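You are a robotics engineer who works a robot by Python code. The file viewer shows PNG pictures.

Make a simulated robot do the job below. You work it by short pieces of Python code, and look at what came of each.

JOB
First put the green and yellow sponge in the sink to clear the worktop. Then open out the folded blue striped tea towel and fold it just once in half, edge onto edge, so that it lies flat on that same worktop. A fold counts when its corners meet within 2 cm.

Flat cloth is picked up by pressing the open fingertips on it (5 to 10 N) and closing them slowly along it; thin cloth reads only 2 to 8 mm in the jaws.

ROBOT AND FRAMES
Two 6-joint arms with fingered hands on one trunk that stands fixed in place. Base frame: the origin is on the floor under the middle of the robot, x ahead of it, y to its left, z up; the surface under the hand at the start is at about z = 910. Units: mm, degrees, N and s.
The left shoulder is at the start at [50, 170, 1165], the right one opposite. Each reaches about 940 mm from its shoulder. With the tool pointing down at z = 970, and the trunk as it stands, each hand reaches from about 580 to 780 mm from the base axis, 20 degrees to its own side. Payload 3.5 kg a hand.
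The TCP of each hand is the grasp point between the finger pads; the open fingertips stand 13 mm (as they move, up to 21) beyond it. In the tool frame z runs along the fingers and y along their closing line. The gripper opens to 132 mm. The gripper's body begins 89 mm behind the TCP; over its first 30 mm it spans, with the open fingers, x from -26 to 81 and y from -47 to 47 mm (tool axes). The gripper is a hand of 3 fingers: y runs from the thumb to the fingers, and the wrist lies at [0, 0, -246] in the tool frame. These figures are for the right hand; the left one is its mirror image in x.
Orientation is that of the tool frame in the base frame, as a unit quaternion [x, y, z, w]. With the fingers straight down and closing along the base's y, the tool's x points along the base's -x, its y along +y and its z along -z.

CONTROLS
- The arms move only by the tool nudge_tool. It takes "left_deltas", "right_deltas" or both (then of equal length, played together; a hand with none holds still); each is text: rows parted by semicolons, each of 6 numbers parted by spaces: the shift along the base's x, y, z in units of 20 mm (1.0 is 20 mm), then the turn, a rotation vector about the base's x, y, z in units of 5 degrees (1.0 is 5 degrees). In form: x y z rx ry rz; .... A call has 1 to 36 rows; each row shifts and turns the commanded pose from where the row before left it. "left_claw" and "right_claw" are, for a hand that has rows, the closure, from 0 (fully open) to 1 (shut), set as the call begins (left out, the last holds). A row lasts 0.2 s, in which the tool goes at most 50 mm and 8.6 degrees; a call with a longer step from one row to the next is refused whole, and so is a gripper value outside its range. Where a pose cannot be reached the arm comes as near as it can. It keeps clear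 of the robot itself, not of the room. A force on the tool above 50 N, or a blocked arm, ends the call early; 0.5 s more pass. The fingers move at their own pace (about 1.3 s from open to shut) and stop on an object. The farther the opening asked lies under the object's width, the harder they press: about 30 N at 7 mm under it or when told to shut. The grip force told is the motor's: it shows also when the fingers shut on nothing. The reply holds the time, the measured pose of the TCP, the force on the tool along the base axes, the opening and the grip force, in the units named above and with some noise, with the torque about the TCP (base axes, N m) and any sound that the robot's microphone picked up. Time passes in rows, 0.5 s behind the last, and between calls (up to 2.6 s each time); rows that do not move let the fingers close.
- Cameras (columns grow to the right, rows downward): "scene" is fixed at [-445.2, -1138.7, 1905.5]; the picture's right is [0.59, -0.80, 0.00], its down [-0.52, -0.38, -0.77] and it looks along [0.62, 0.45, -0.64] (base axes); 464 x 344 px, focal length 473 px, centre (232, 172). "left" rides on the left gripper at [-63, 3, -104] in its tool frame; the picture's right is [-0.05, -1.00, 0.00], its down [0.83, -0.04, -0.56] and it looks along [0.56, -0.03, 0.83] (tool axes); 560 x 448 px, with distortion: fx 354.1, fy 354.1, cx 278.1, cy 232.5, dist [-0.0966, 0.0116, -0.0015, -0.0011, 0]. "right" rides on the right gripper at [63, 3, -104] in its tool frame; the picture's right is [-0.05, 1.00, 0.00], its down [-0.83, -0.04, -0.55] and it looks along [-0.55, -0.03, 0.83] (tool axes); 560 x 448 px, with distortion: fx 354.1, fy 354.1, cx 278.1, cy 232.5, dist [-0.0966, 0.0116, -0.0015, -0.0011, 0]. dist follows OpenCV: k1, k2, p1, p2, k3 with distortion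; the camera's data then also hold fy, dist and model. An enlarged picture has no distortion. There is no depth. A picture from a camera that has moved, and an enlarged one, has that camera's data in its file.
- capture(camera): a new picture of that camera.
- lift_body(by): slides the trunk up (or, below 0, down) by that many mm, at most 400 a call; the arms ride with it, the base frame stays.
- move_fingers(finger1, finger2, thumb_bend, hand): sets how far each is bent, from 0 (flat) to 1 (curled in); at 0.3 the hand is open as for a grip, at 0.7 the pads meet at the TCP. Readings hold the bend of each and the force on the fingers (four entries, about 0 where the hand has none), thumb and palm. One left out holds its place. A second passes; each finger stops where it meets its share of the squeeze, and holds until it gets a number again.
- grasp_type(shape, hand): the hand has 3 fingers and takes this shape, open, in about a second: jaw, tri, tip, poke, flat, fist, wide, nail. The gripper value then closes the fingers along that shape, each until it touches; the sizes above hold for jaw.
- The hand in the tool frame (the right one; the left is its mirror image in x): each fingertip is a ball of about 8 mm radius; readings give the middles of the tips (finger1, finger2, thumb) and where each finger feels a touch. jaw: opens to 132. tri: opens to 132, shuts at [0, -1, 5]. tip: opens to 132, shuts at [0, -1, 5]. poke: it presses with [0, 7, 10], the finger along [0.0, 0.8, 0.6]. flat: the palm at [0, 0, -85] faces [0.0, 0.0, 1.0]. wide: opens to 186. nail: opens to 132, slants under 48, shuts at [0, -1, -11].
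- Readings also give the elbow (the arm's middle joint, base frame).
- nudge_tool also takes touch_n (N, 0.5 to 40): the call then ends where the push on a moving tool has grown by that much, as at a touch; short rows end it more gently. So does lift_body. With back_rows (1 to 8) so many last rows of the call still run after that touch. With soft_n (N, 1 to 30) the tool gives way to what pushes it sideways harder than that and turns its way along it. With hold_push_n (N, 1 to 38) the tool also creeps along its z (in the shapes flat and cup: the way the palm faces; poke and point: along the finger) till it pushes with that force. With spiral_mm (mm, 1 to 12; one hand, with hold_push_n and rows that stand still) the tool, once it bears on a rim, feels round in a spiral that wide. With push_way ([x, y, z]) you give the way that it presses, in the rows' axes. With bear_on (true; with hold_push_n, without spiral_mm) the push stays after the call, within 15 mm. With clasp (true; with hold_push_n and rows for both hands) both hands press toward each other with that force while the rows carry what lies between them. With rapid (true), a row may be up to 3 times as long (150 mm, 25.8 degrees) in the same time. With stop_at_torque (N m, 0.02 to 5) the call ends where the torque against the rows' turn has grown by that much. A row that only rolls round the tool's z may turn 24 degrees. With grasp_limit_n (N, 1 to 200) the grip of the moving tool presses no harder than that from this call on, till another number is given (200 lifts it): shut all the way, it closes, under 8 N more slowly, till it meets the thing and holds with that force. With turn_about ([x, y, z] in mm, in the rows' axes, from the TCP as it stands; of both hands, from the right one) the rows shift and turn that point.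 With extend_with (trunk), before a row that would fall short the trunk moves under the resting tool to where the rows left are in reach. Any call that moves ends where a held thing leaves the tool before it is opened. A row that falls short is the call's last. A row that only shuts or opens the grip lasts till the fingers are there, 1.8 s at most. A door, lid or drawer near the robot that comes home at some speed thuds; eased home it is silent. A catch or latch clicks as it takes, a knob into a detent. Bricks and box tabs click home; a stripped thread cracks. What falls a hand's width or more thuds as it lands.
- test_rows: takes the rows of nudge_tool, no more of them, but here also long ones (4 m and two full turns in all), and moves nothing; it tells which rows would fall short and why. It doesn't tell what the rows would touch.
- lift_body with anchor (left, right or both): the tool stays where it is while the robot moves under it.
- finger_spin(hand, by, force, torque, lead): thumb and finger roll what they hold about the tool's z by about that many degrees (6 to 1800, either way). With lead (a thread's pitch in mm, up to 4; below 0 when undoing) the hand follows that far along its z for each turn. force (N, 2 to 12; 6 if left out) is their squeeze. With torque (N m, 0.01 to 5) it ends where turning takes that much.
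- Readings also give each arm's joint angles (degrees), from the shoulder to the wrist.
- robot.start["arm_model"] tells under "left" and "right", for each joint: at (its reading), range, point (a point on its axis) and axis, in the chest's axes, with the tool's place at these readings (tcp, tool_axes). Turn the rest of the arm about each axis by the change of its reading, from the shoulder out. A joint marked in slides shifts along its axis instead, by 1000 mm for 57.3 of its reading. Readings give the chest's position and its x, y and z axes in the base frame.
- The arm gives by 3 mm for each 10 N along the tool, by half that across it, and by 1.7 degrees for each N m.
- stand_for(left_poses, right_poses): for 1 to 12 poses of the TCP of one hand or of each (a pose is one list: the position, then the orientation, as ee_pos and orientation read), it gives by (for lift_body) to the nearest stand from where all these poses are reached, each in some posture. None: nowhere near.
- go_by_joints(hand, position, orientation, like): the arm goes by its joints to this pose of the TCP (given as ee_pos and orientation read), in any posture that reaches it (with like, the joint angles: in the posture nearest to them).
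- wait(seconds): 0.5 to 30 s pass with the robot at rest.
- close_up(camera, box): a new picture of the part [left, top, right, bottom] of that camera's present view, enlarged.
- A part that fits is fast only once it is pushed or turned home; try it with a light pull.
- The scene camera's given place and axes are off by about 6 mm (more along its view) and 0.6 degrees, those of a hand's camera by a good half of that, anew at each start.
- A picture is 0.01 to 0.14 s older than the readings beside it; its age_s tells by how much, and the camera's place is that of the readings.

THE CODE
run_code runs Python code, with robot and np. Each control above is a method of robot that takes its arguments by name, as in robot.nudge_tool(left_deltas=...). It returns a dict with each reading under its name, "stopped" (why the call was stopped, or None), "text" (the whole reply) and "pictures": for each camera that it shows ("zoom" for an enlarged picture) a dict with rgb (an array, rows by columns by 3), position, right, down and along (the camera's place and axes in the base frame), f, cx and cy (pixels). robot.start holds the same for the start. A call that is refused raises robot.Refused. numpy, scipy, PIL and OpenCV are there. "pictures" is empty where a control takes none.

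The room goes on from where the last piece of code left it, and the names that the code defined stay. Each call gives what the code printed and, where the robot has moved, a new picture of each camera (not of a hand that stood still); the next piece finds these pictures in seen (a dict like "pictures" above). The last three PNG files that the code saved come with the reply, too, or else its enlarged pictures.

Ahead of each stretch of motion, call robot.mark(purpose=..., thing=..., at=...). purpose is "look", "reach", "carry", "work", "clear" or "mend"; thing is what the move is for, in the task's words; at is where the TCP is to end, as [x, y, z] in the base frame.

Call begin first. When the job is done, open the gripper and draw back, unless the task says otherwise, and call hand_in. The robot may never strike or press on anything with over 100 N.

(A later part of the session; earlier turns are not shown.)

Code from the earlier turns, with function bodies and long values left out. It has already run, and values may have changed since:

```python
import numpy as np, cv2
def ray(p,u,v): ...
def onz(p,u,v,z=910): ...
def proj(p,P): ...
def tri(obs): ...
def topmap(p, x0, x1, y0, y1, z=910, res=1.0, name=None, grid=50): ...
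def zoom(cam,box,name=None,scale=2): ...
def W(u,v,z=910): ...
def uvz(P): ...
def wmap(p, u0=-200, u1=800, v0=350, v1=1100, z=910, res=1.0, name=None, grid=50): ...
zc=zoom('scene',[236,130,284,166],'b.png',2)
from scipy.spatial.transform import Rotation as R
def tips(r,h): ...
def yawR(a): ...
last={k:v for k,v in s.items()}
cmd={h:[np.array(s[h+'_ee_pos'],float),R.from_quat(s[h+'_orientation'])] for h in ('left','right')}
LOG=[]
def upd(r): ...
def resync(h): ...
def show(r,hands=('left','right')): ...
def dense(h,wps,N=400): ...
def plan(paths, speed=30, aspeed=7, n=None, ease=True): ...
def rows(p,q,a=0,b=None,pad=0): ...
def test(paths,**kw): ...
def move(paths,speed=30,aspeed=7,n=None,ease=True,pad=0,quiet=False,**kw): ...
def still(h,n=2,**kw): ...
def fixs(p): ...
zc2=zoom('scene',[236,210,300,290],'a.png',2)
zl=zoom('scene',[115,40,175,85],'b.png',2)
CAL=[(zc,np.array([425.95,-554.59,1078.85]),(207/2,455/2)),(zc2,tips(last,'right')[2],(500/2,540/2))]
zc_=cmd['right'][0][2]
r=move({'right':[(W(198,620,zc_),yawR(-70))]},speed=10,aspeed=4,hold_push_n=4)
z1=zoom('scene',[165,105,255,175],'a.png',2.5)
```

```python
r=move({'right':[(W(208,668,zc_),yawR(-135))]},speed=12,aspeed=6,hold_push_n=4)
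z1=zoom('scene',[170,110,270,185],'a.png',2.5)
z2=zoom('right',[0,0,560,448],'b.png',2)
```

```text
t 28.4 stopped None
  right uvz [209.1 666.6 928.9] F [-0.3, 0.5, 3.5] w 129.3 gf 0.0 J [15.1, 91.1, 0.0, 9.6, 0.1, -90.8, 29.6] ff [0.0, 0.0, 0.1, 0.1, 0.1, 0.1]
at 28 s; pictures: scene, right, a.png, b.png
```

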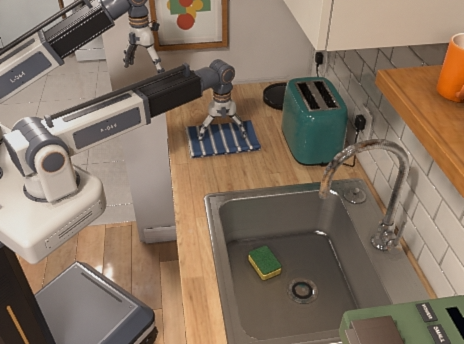

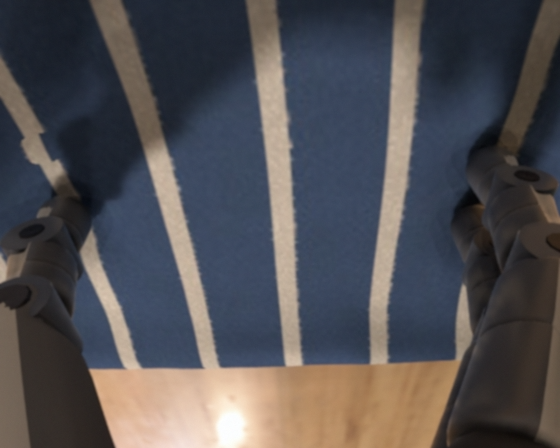

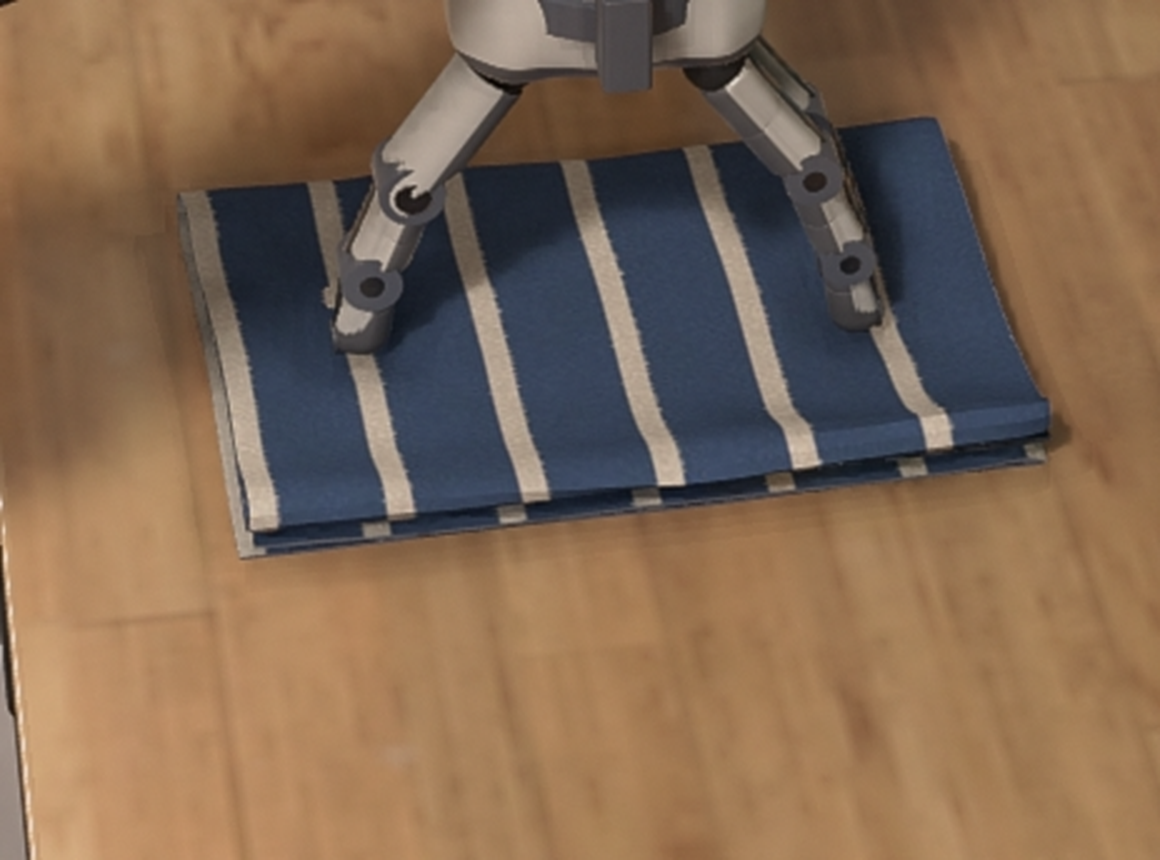

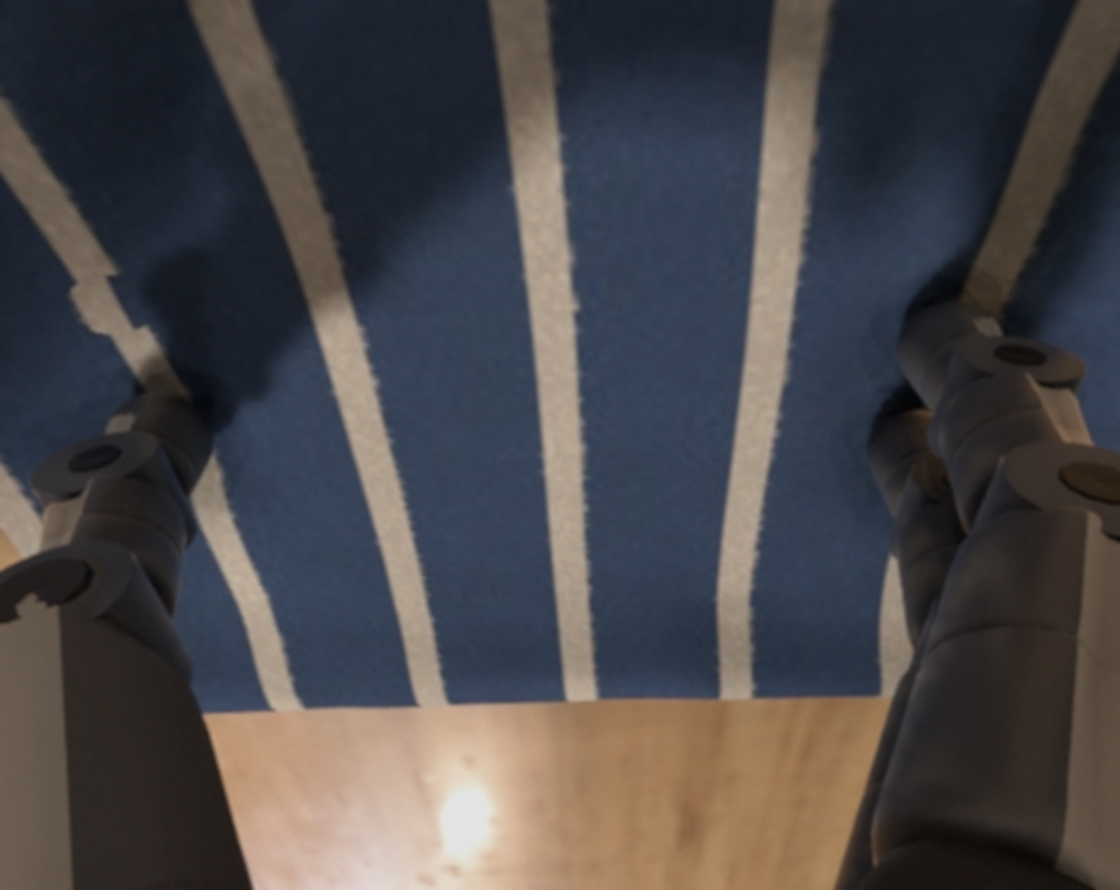

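```python
T=tips(last,'right')
CAL.append((z1,T[2],(360/2.5,328/2.5)));CAL.append((z1,T[1],(856/2.5,306/2.5)))
from scipy.optimize import least_squares
def applyc(p,x):
    q=dict(p); Rm=R.from_rotvec(x[:3]/1000.)
    for k in('right','down','along'): q[k]=Rm.apply(np.array(p[k],float))
    q['position']=np.array(p['position'])+x[3:6]; return q
def res(x):
    e=[(proj(applyc(p,x),P)[0]-uv)*472.6/p['f']/0.3 for p,P,uv in CAL]
    return np.r_[np.ravel(e),x[:3]/10,x[3:6]/7]
sol=least_squares(res,np.zeros(6)); XS=sol.x; print(XS.round(2),(res(XS)*0.3).round(2))
def fixs(p): return applyc(p,XS)
q=fixs(z1)
for nm,u,v,zz in [('O1corner',240,558,911),('O1 fold',1043,462,911),('B front',250,532,922),('B mid',660,485,922),('B back',1048,434,925),('C front',180,195,925),('C back',935,118,925)]:
    print(nm,uvz(onz(q,u/2.5,v/2.5,zz)).round(0))
za=zoom('scene',[186,143,216,165],'a.png',2.5)
zb=zoom('scene',[212,141,242,163],'b.png',2.5)
zc3=zoom('scene',[236,138,266,160],'c.png',2.5)
```

```text
[-4.59  7.59 -5.92 10.02  6.73 -9.39] [ 0.13  0.02 -0.36 -0.4  -0.21 -0.   -0.17  0.34  0.05 -0.28  0.21  0.17
  0.22  0.26  0.01 -0.11  0.13  0.05 -0.14  0.23 -0.18  0.43  0.29 -0.4 ]
O1corner [122. 545. 911.]
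O1 fold [130. 784. 911.]
B front [119. 548. 922.]
B mid [123. 668. 922.]
B back [125. 784. 925.]
C front [287. 542. 925.]
C back [291. 782. 925.]
at 28 s; pictures: a.png, b.png, c.png
```

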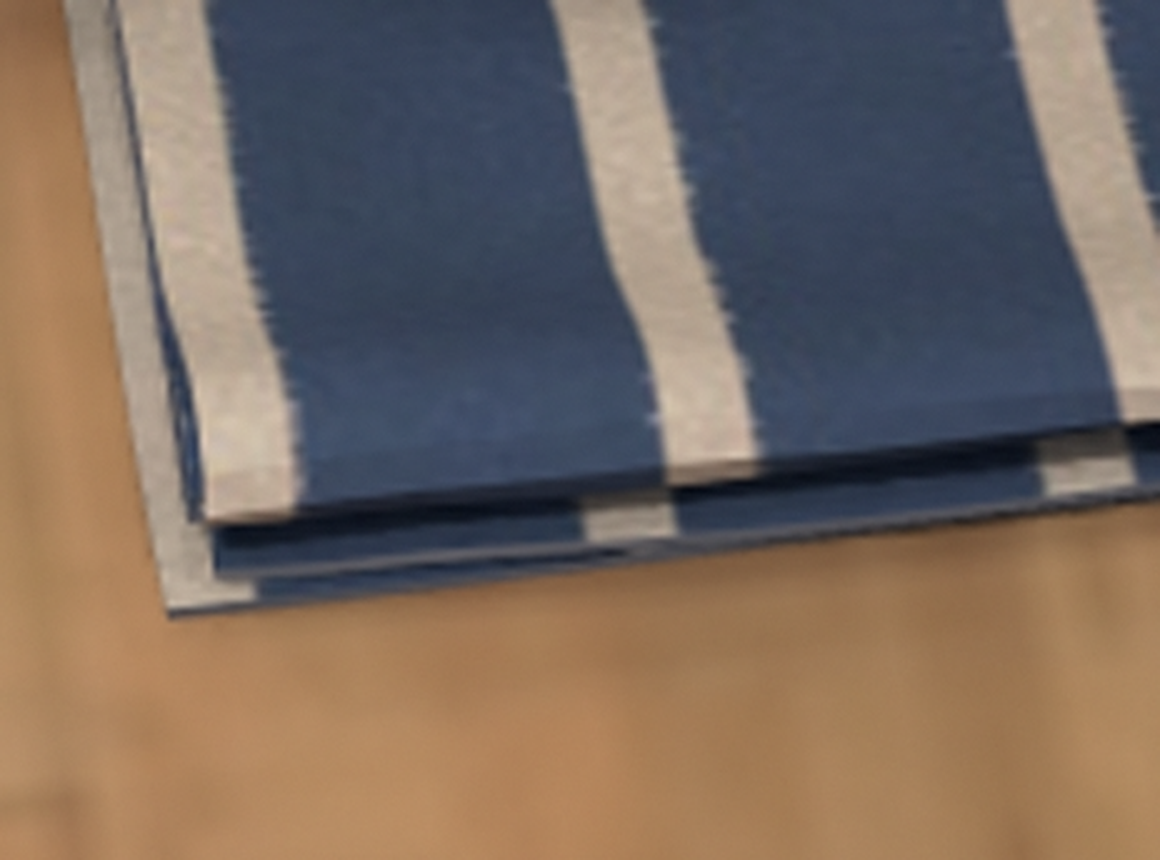

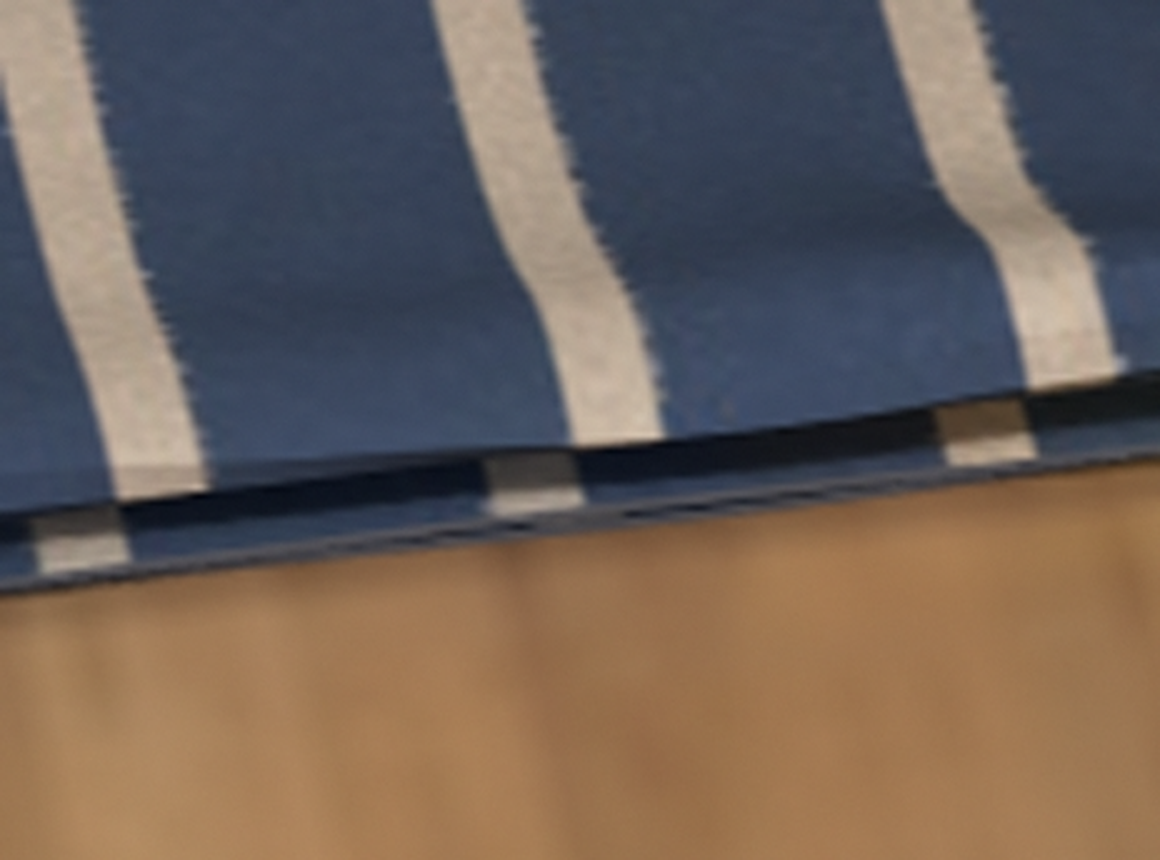

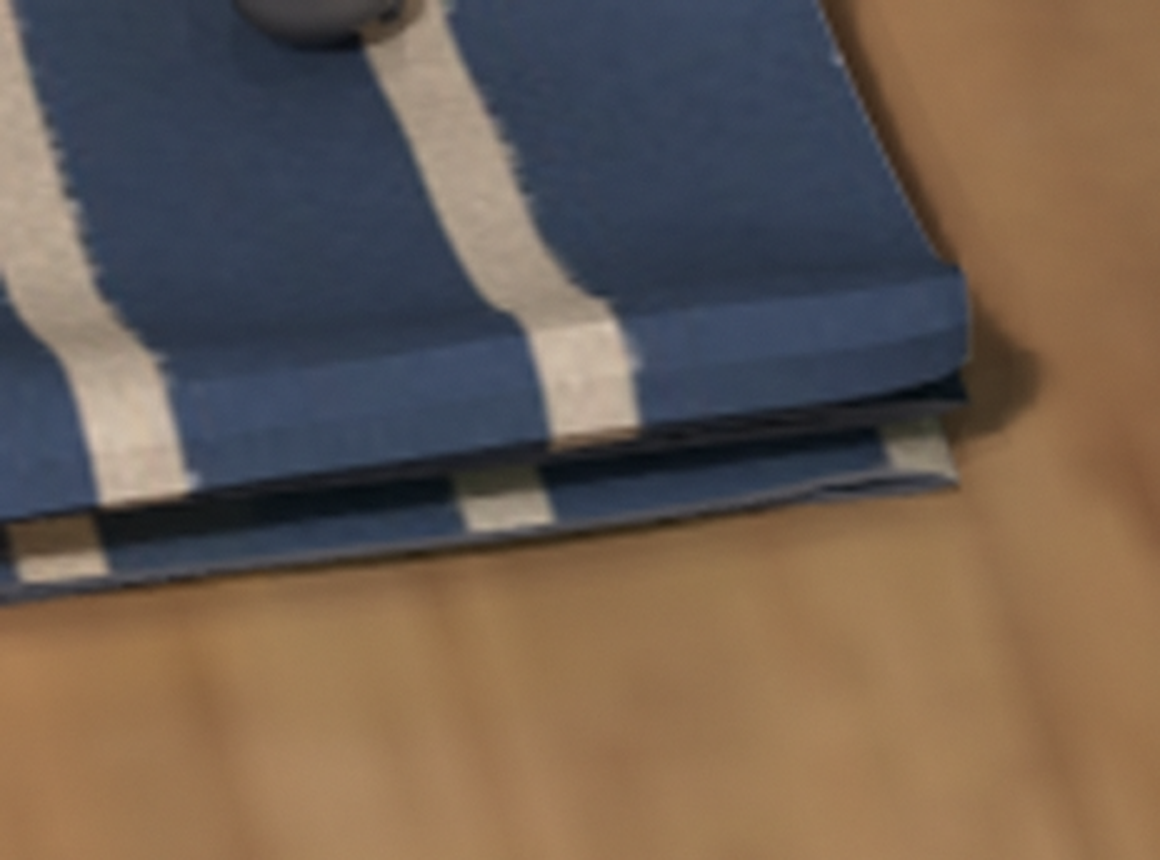

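```python
resync('right')
robot.mark(purpose='reach',thing='blue striped tea towel',at=W(136,690,931).tolist())
r=move({'right':[(W(207,668,955),None)]},speed=20,ease=False,quiet=True)
r=move({'right':[(W(170,680,965),yawR(-90)),(W(136,690,955),yawR(-46))]},speed=25,aspeed=7.8,right_claw=0.66)
r=move({'right':[(W(136,690,931),None)]},speed=8,pad=3)
print(r['right_fingertips'])
z1=zoom('scene',[195,125,265,178],'a.png',2.5)
```

```text
t 32.3 stopped None
  right uvz [135.4 690.9 952. ] F [-0.3, -0.4, 0.7] w 44.7 gf 0.0 J [22.6, 93.5, 0.0, 9.1, -0.1, -93.7, -66.4] ff [0.1, 0.0, 0.1, 0.0, 0.1, 0.0]
t 34.1 stopped None
  right uvz [135.1 690.6 929.8] F [-0.7, -0.3, 1.5] w 44.3 gf 0.0 J [22.6, 91.2, 0.0, 9.1, 0.0, -91.3, -66.2] ff [0.1, 0.0, 0.0, 0.0, 0.1, 0.0]
[[11.8, 30.0, 5.0], [-12.4, 30.1, 5.0], [-0.2, -31.1, 3.9]]
at 34 s; pictures: scene, right, a.png
```

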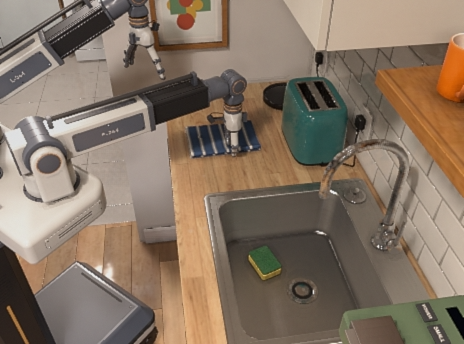

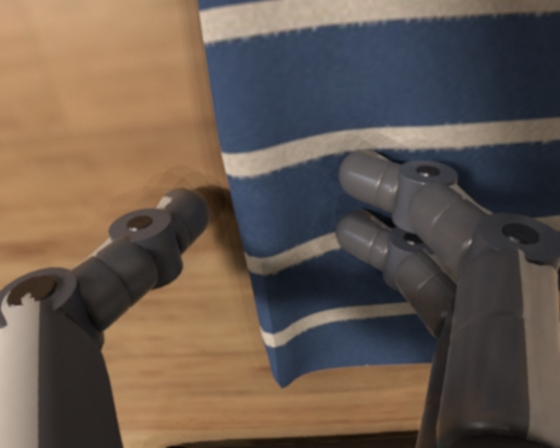

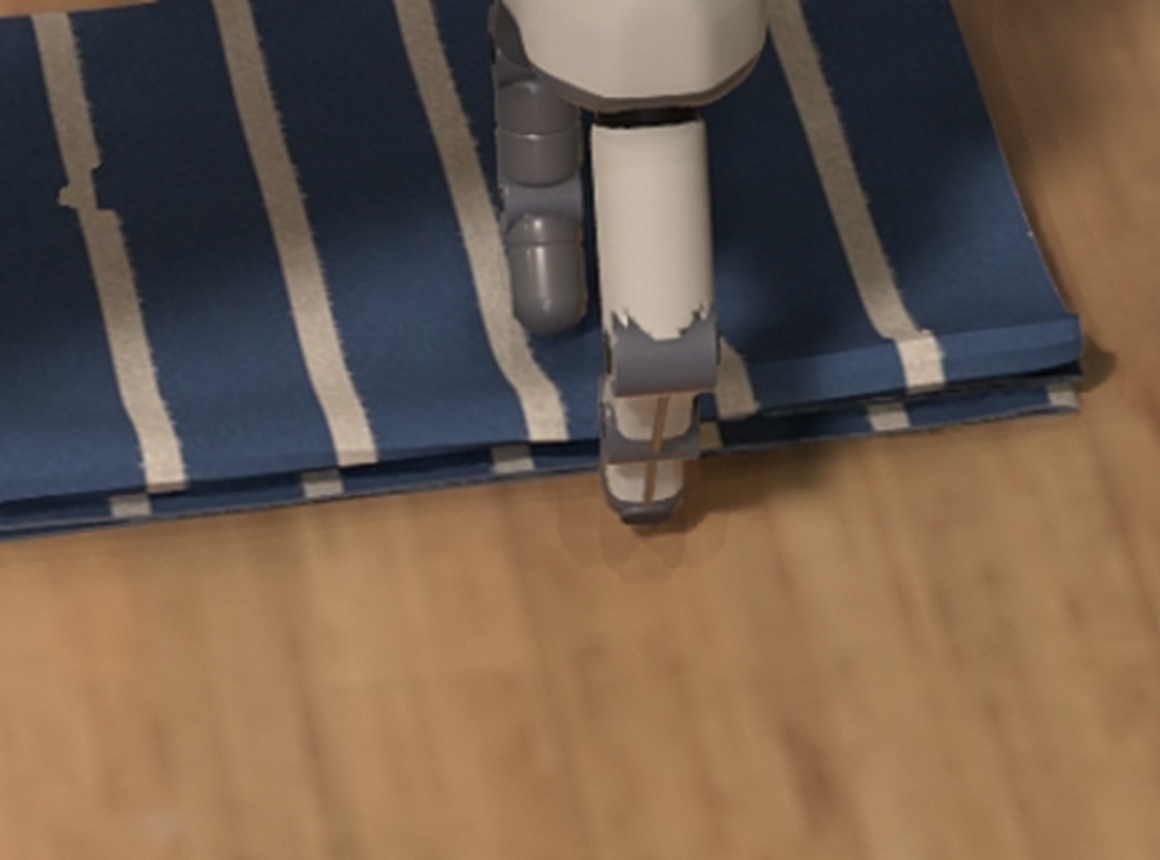

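```python
r=move({'right':[(cmd['right'][0]+[0,0,1.5],None)]},n=1,pad=8,right_claw=1.0,grasp_limit_n=7)
print(r['right_fingertips'],r['right_bend'])
z1=zoom('scene',[185,120,270,184],'a.png',2.5)
z2=zoom('right',[150,100,400,300],'b.png',2)
```

```text
t 36.4 stopped None
  right uvz [137.  692.8 931.2] F [0.1, -0.2, 3.3] w 0.1 gf 3.2 J [22.6, 91.4, 0.0, 9.1, -0.1, -91.5, -66.3] ff [0.0, 0.1, 0.0, 0.0, 0.0, 0.1]
[[11.7, 9.0, 5.9], [-12.1, 6.4, 7.1], [0.0, -10.8, 6.1]] [0.69, 0.7, 0.7]
at 37 s; pictures: scene, right, a.png, b.png
```

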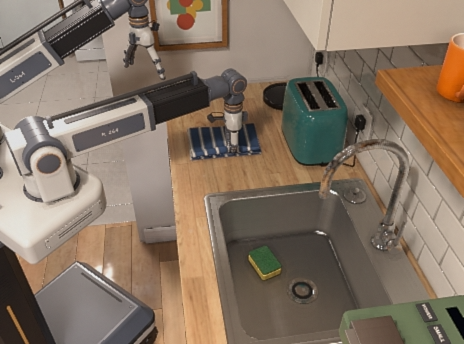

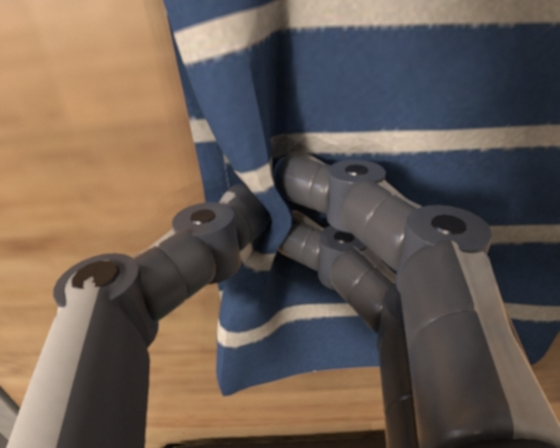

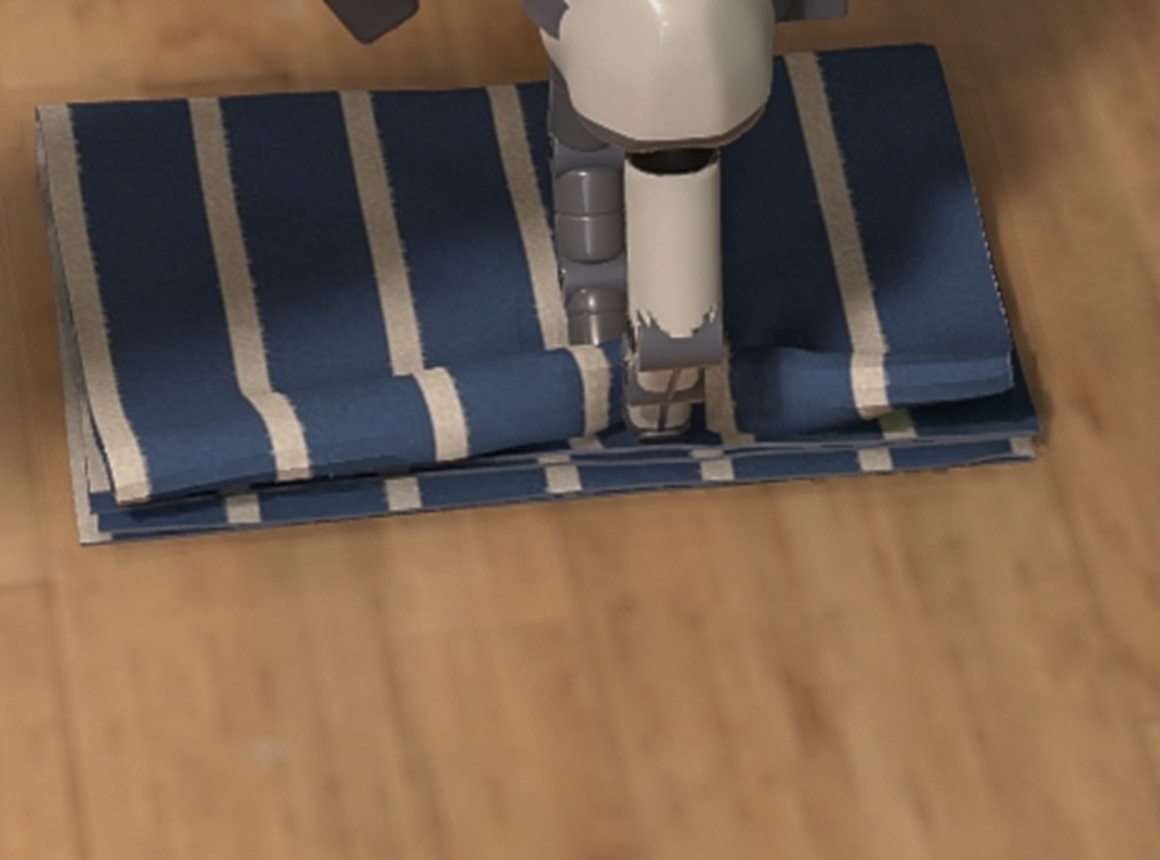

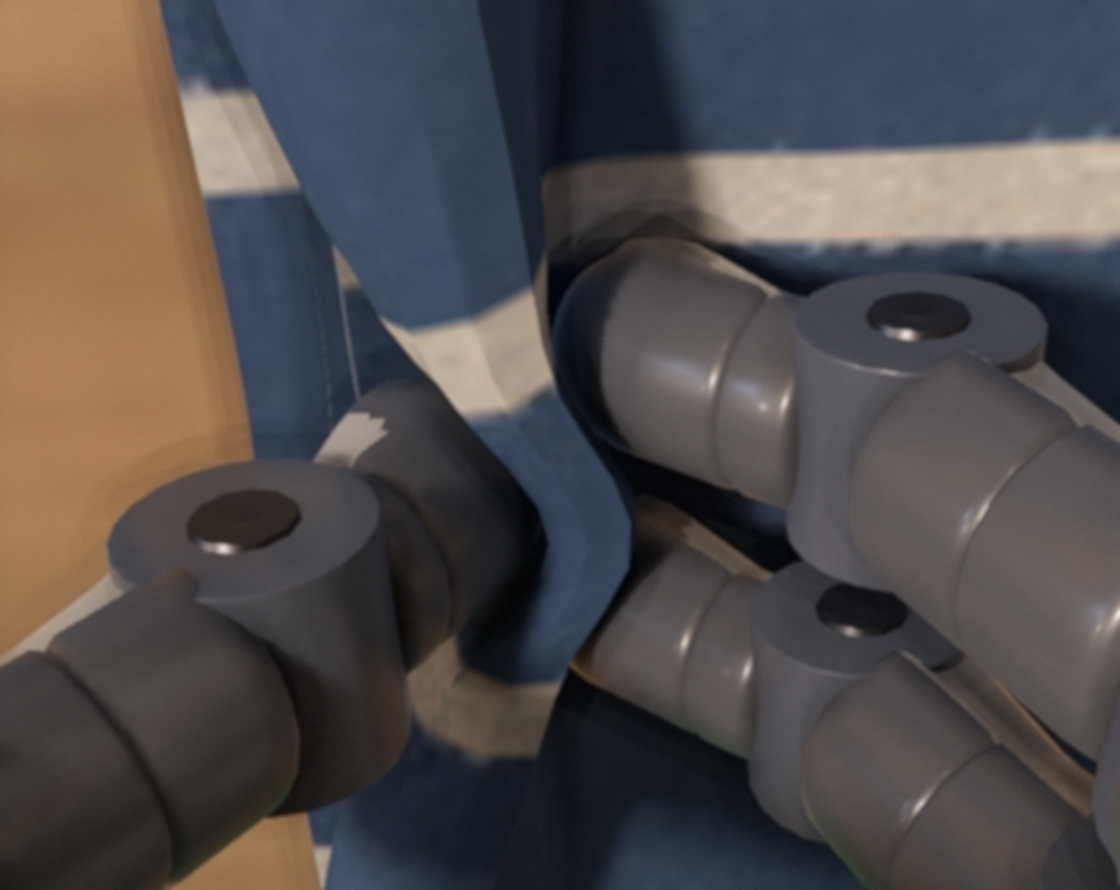

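```python
robot.mark(purpose='work',thing='blue striped tea towel',at=W(435,685,950).tolist())
r=still('right',1,right_claw=1.0,grasp_limit_n=25)
r=move({'right':[(W(145,691,970),None),(W(185,690,1025),None),(W(250,688,1062),None)]},speed=22)
print(r['right_fingertips'],r['right_bend'])
z1=zoom('scene',[175,90,285,172],'a.png',2.5)
```

```text
t 37.3 stopped None
  right uvz [136.9 692.7 931. ] F [-0.2, 1.0, 2.7] w 0.1 gf 25.0 J [22.6, 91.4, 0.0, 9.1, -0.1, -91.5, -66.3] ff [0.1, 0.0, 0.0, 0.1, 0.0, 0.0]
t 39.8 stopped None
  right uvz [ 251.   690.3 1060.2] F [0.5, 0.5, -0.2] w 0.1 gf 25.2 J [12.8, 102.8, 0.0, 12.9, -0.1, -103.0, -56.5] ff [0.0, 0.1, 0.0, 0.0, 0.0, 0.1]
[[12.4, 6.9, 5.3], [-11.7, 6.3, 4.9], [-0.1, -8.7, 3.6]] [0.7, 0.71, 0.7]
at 40 s; pictures: scene, right, a.png
```

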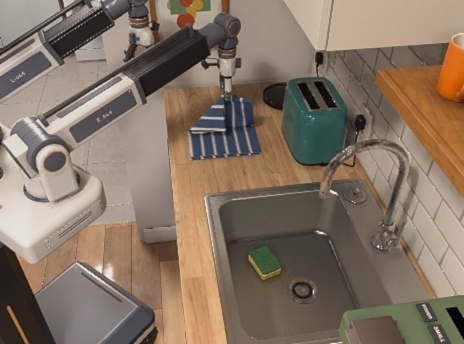

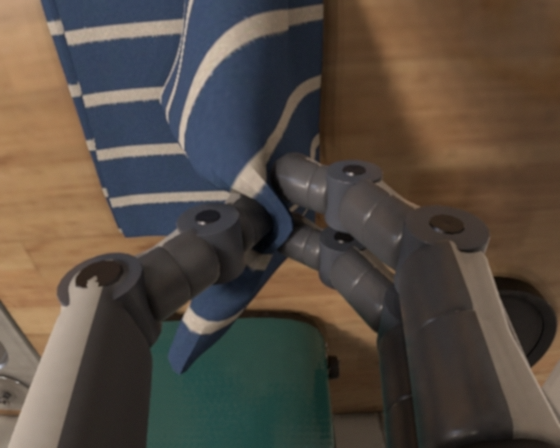

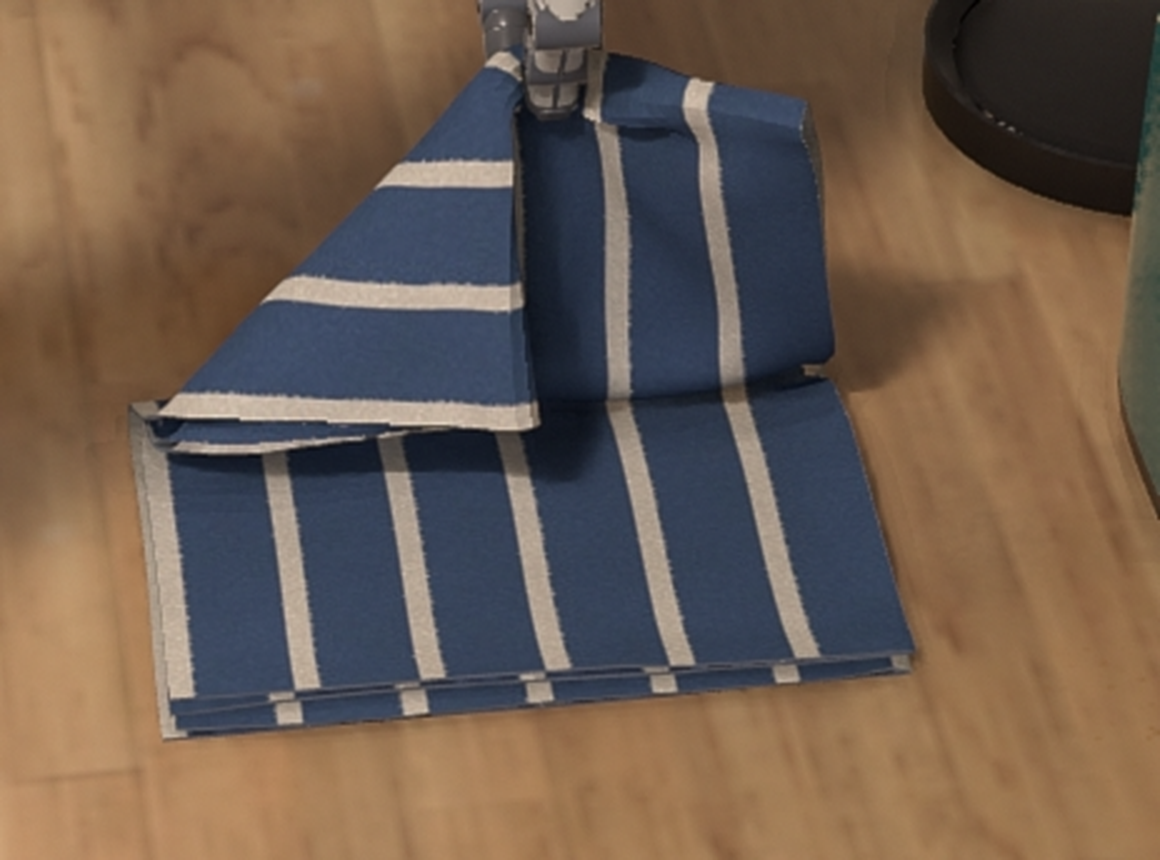

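```python
za=zoom('scene',[186,144,212,164],'a.png',2.5)
zb=zoom('scene',[183,118,223,148],'b.png',2.5)
zc3=zoom('right',[30,0,200,136],'c.png',2)
```

```text
at 40 s; pictures: a.png, b.png, c.png
```

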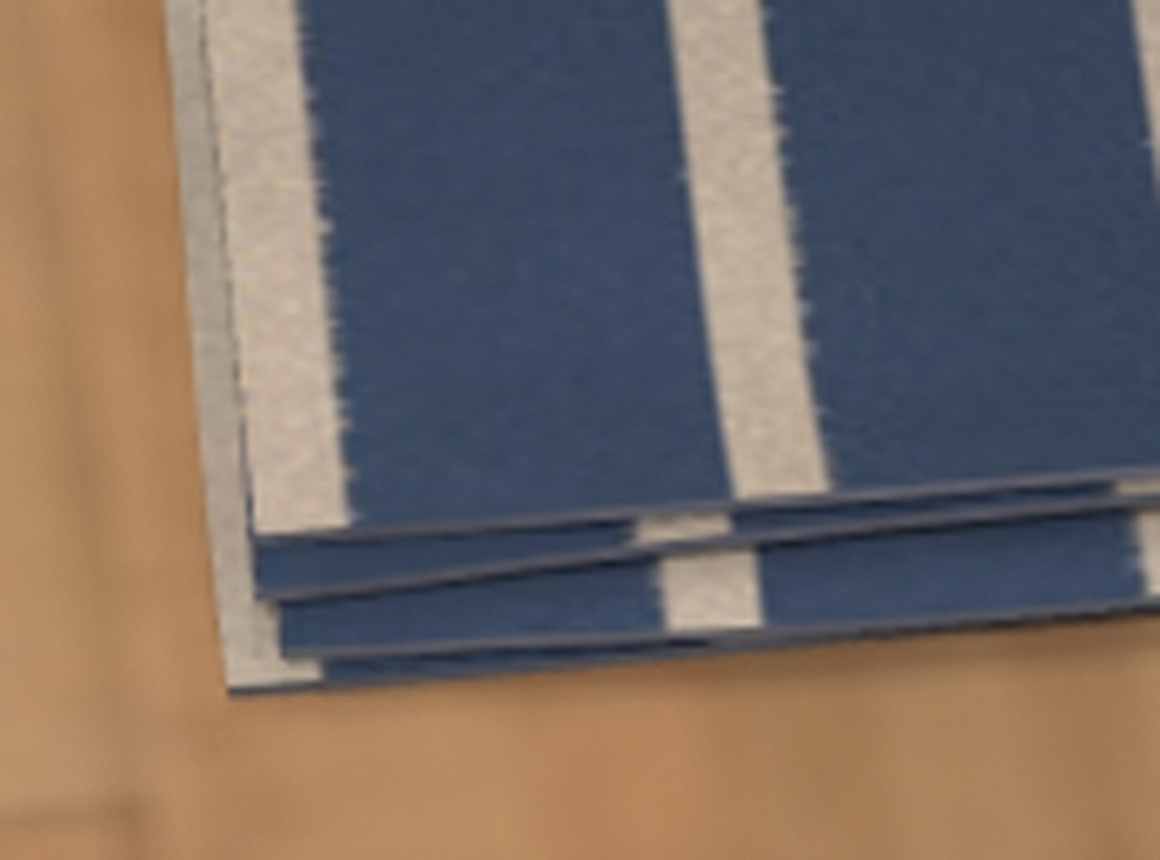

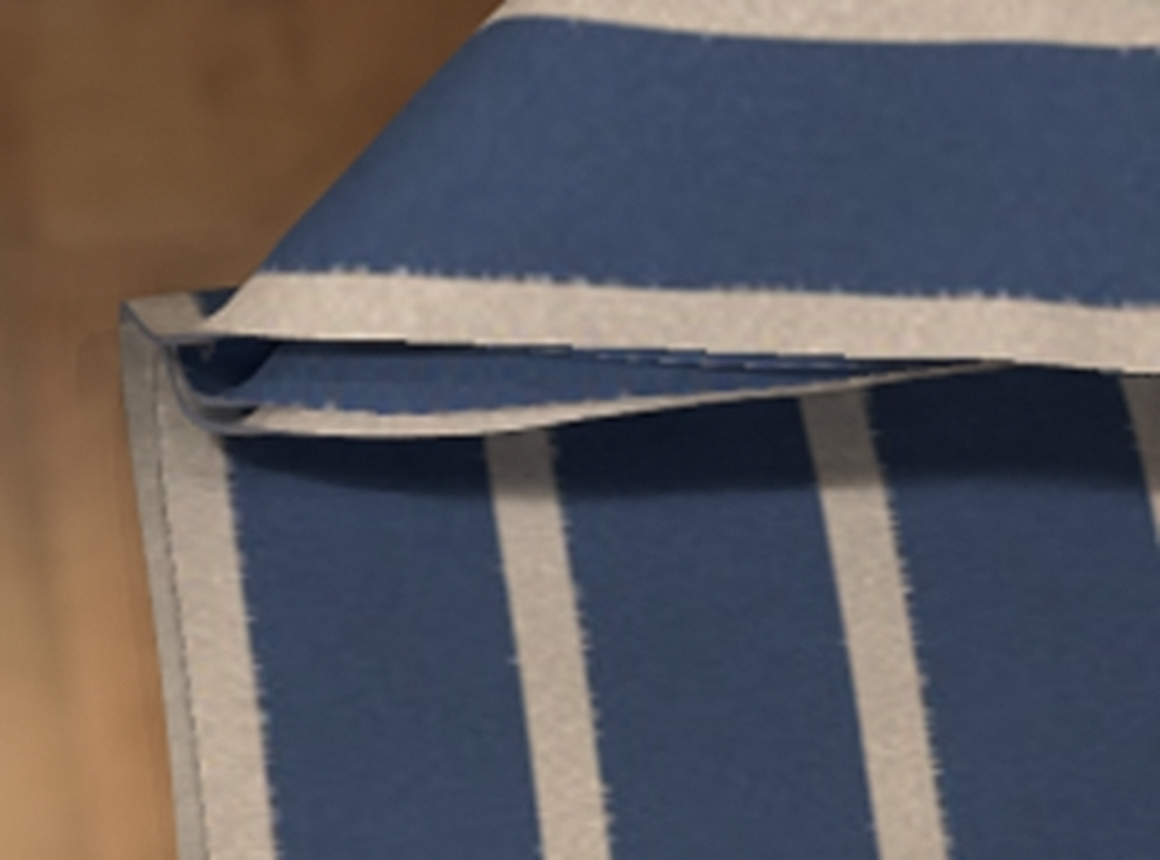

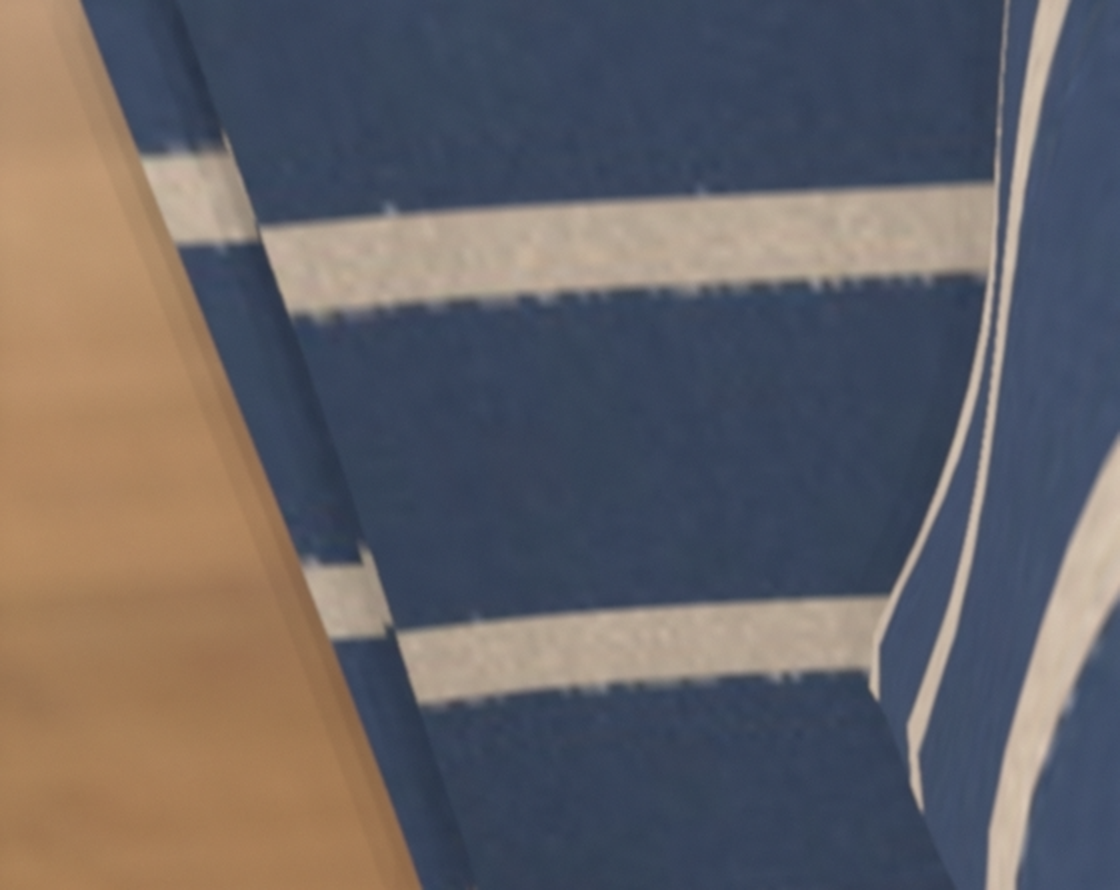

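```python
def tiltR(yaw,tilt,az):
    # tool z leans by tilt toward base azimuth az
    a=np.radians(az); ax=np.array([np.sin(a),-np.cos(a),0])
    return R.from_rotvec(ax*np.radians(tilt))*yawR(yaw)
print(tiltR(0,18,0).apply([0,0,1]))
path={'right':[(W(330,686,1055),tiltR(-58,8,0)),(W(400,685,1000),tiltR(-66,15,0)),(W(432,685,945),tiltR(-66,18,0))]}
test(path)
r=move(path,speed=25)
z1=zoom('scene',[175,90,285,172],'a.png',2.5)
```

```text
[ 0.30901699  0.         -0.95105652]
right hand would fall short: row 7, 8, 9, 10 (row 7: the arm would meet the other arm; short by 27.0 mm and 3.0 degrees; no clear posture reaches the last pose from here; it does with the tool turned by [27.0, -11.0, 9.0] degrees about the base axes; with extend_with the robot looks for a place from which the rows are in reach)
right fingertips at the last pose, as now bent (base frame): [[794.0, -166.0, 939.0], [802.0, -188.0, 941.0], [785.0, -183.0, 937.0]]
t 41.7 stopped None
  right uvz [ 381.2  686.1 1019.7] F [0.9, 0.3, 1.1] w 0.1 gf 24.8 J [4.0, 98.5, 0.0, 13.6, 1.0, -85.9, -30.3] ff [0.1, 0.1, 0.0, 0.1, 0.0, 0.1]
  ! right hand out of reach, approached as far as the arm can: row 7 (row 7: the arm would meet the other arm; short by 12.0 mm and 1.0 degrees)
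at 42 s; pictures: scene, right, a.png
```

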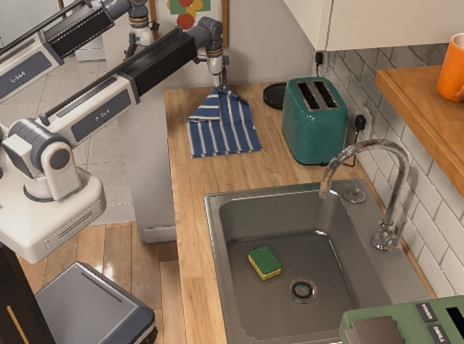

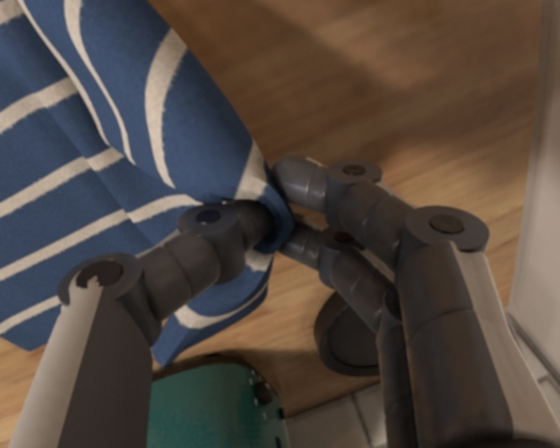

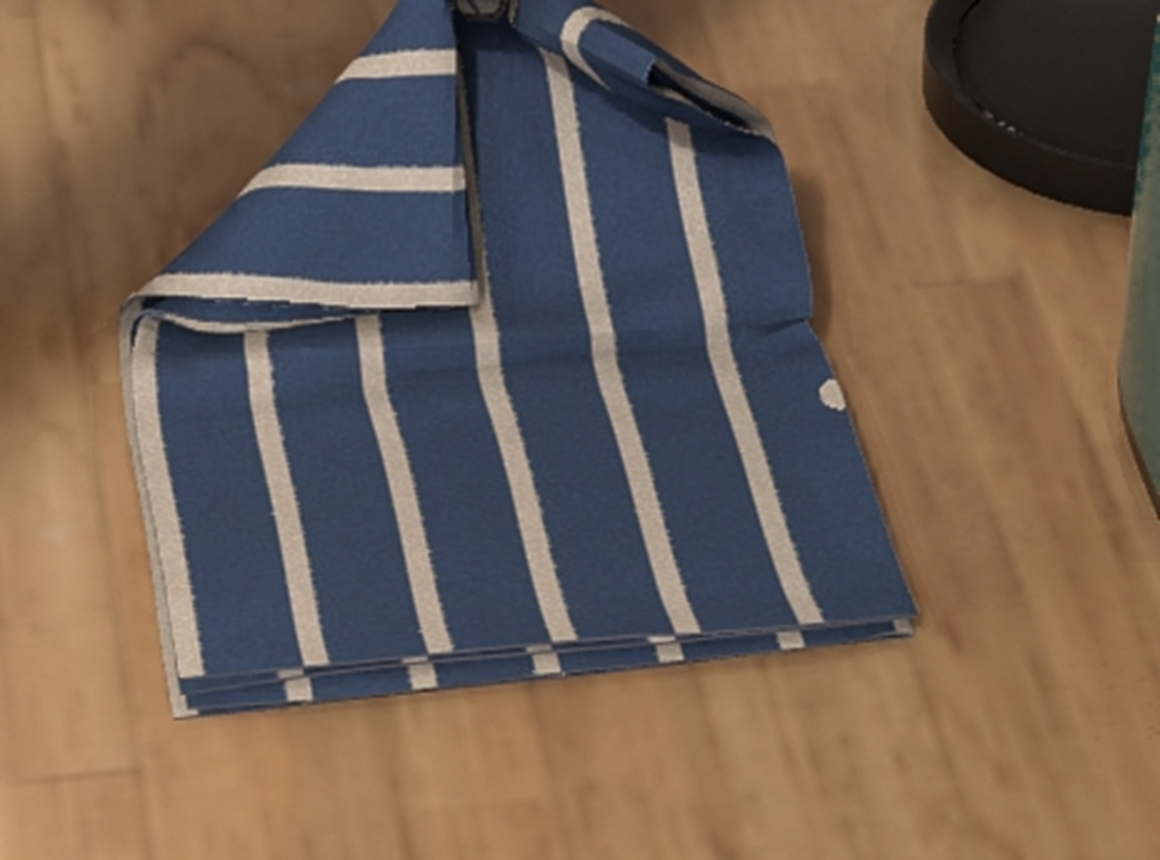

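```python
def ok(paths,**kw):
    pl=plan(paths,**{k:v for k,v in kw.items() if k in('speed','aspeed','n','ease')})
    m=len(next(iter(pl.values()))[0])-1
    r=robot.test_rows(**{h+'_deltas':rows(*pl[h],0,36) for h in pl})
    good='every row is in reach' in r['text'] and 'fall short' not in r['text']
    if not good: print(r['text'])
    if m>36: print('only 36 of',m,'rows tested')
    return good
def go(paths,**kw):
    if not ok(paths,**kw): raise RuntimeError('not in reach')
    return move(paths,**kw)
resync('right');resync('left')
path={'right':[(W(408,685,990),tiltR(-66,16,0)),(W(432,685,945),tiltR(-66,18,0))],
      'left':[([505,-35,1140],yawR(-25)),([500,-5,1120],yawR(-55))]}
r=go(path,speed=25,aspeed=7.5)
z1=zoom('scene',[175,90,285,172],'a.png',2.5)
```

```text
t 46.8 stopped None
  right uvz [431.5 683.7 945.1] F [0.1, -0.3, 0.3] w 0.1 gf 25.0 J [0.7, 91.4, 0.0, 13.9, 0.2, -73.4, -24.8] ff [0.0, 0.1, 0.1, 0.0, 0.0, 0.1]
  left uvz [ 348.1  355.7 1122.6] F [-0.3, -0.4, -0.7] w 131.6 gf 0.1 J [-21.4, 113.1, 0.0, 5.8, 0.0, -113.2, 56.3] ff [0.0, 0.0, 0.1, 0.0, 0.1, 0.0]
at 47 s; pictures: scene, right, left, a.png
```

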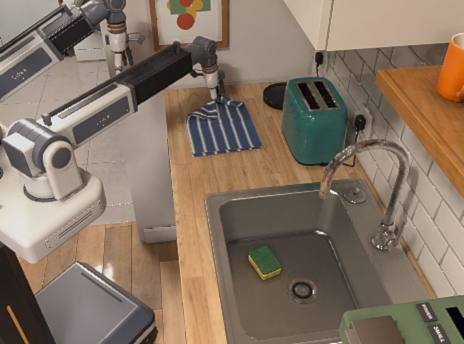

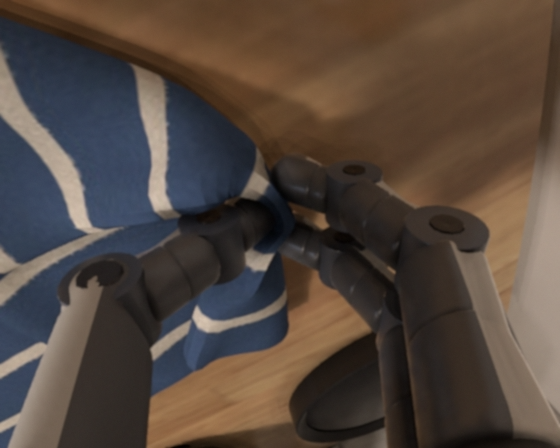

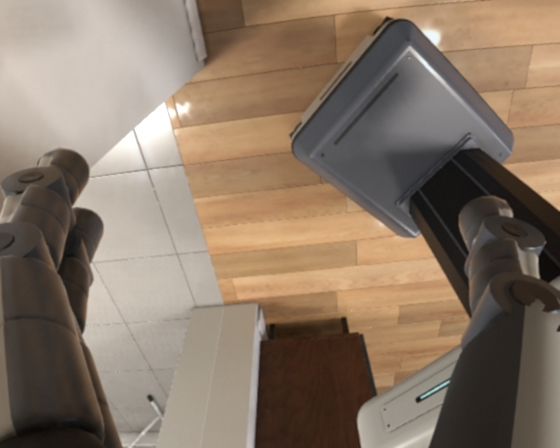

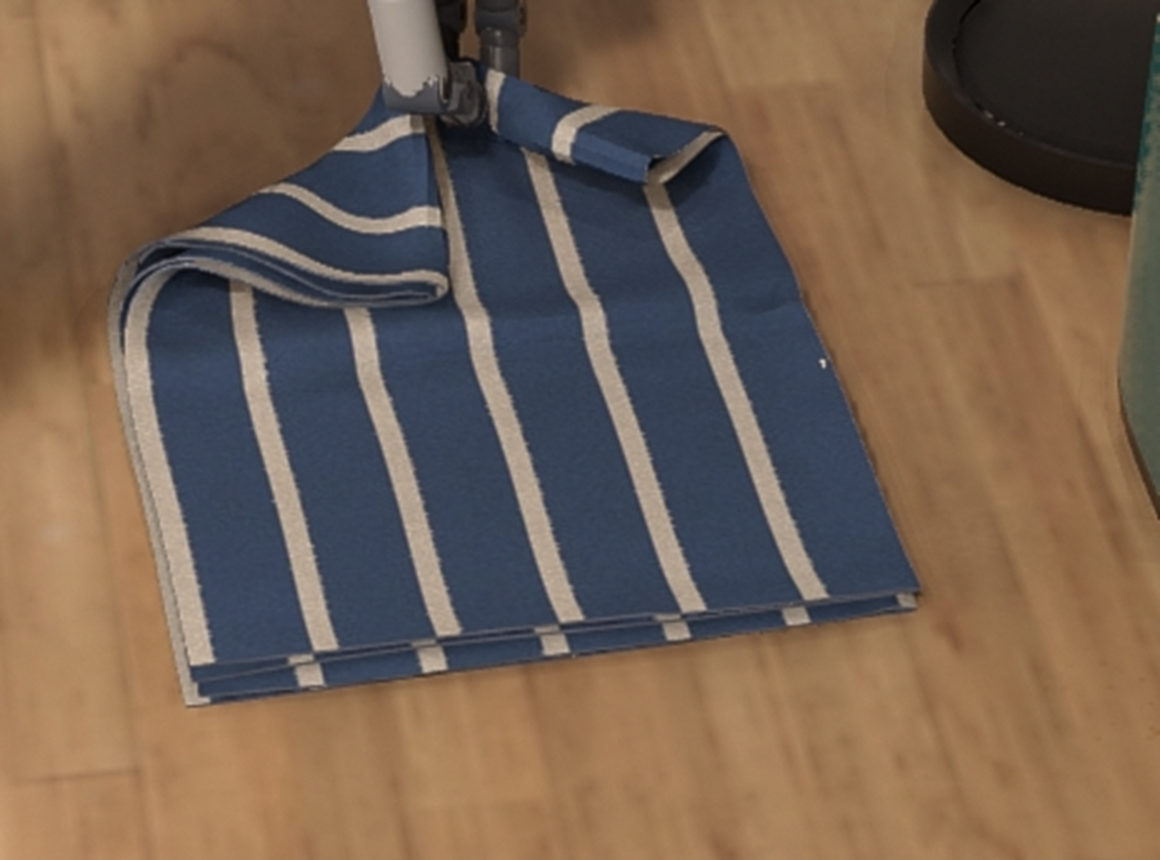

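```python
robot.mark(purpose='clear',thing='blue striped tea towel',at=W(-70,610,1020).tolist())
r=still('right',1,right_claw=0.66)
r=go({'right':[(W(415,672,1000),tiltR(-62,14,0)),(W(300,655,1045),tiltR(-55,4,0))]},speed=35,ease=False,quiet=True)
robot.mark(purpose='reach',thing='top corner of the blue striped tea towel',at=W(160,567,985).tolist())
path={'right':[(W(100,630,1045),yawR(-50)),(W(-70,610,1030),yawR(-48)),(W(-75,610,1020),yawR(-48))],
      'left':[(W(320,385,1110),yawR(-110)),(W(240,490,1060),yawR(-175)),(W(160,567,985),yawR(-221))]}
r=go(path,speed=35,aspeed=8,left_claw=0.6)
z1=zoom('scene',[175,105,265,172],'a.png',2.5)
```

```text
t 48.0 stopped None
  right uvz [431.7 683.7 945.1] F [-0.4, -0.1, 0.1] w 46.5 gf 0.0 J [0.8, 91.4, 0.0, 13.9, 0.2, -73.3, -24.8] ff [0.0, 0.0, 0.0, 0.1, 0.0, 0.1]
t 55.4 stopped None
  right uvz [ -75.5  609.5 1020.9] F [-0.8, -0.1, -0.2] w 46.1 gf 0.1 J [44.1, 102.8, 0.0, 2.6, 0.5, -102.7, -86.0] ff [0.1, 0.0, 0.0, 0.0, 0.1, 0.0]
  left uvz [159.2 565.3 986.7] F [-0.4, -0.3, 0.7] w 52.5 gf 0.1 J [-44.8, 96.1, 0.0, 13.3, -0.2, -95.9, -86.1] ff [0.1, 0.0, 0.0, 0.0, 0.0, 0.1]
at 55 s; pictures: scene, right, left, a.png
```

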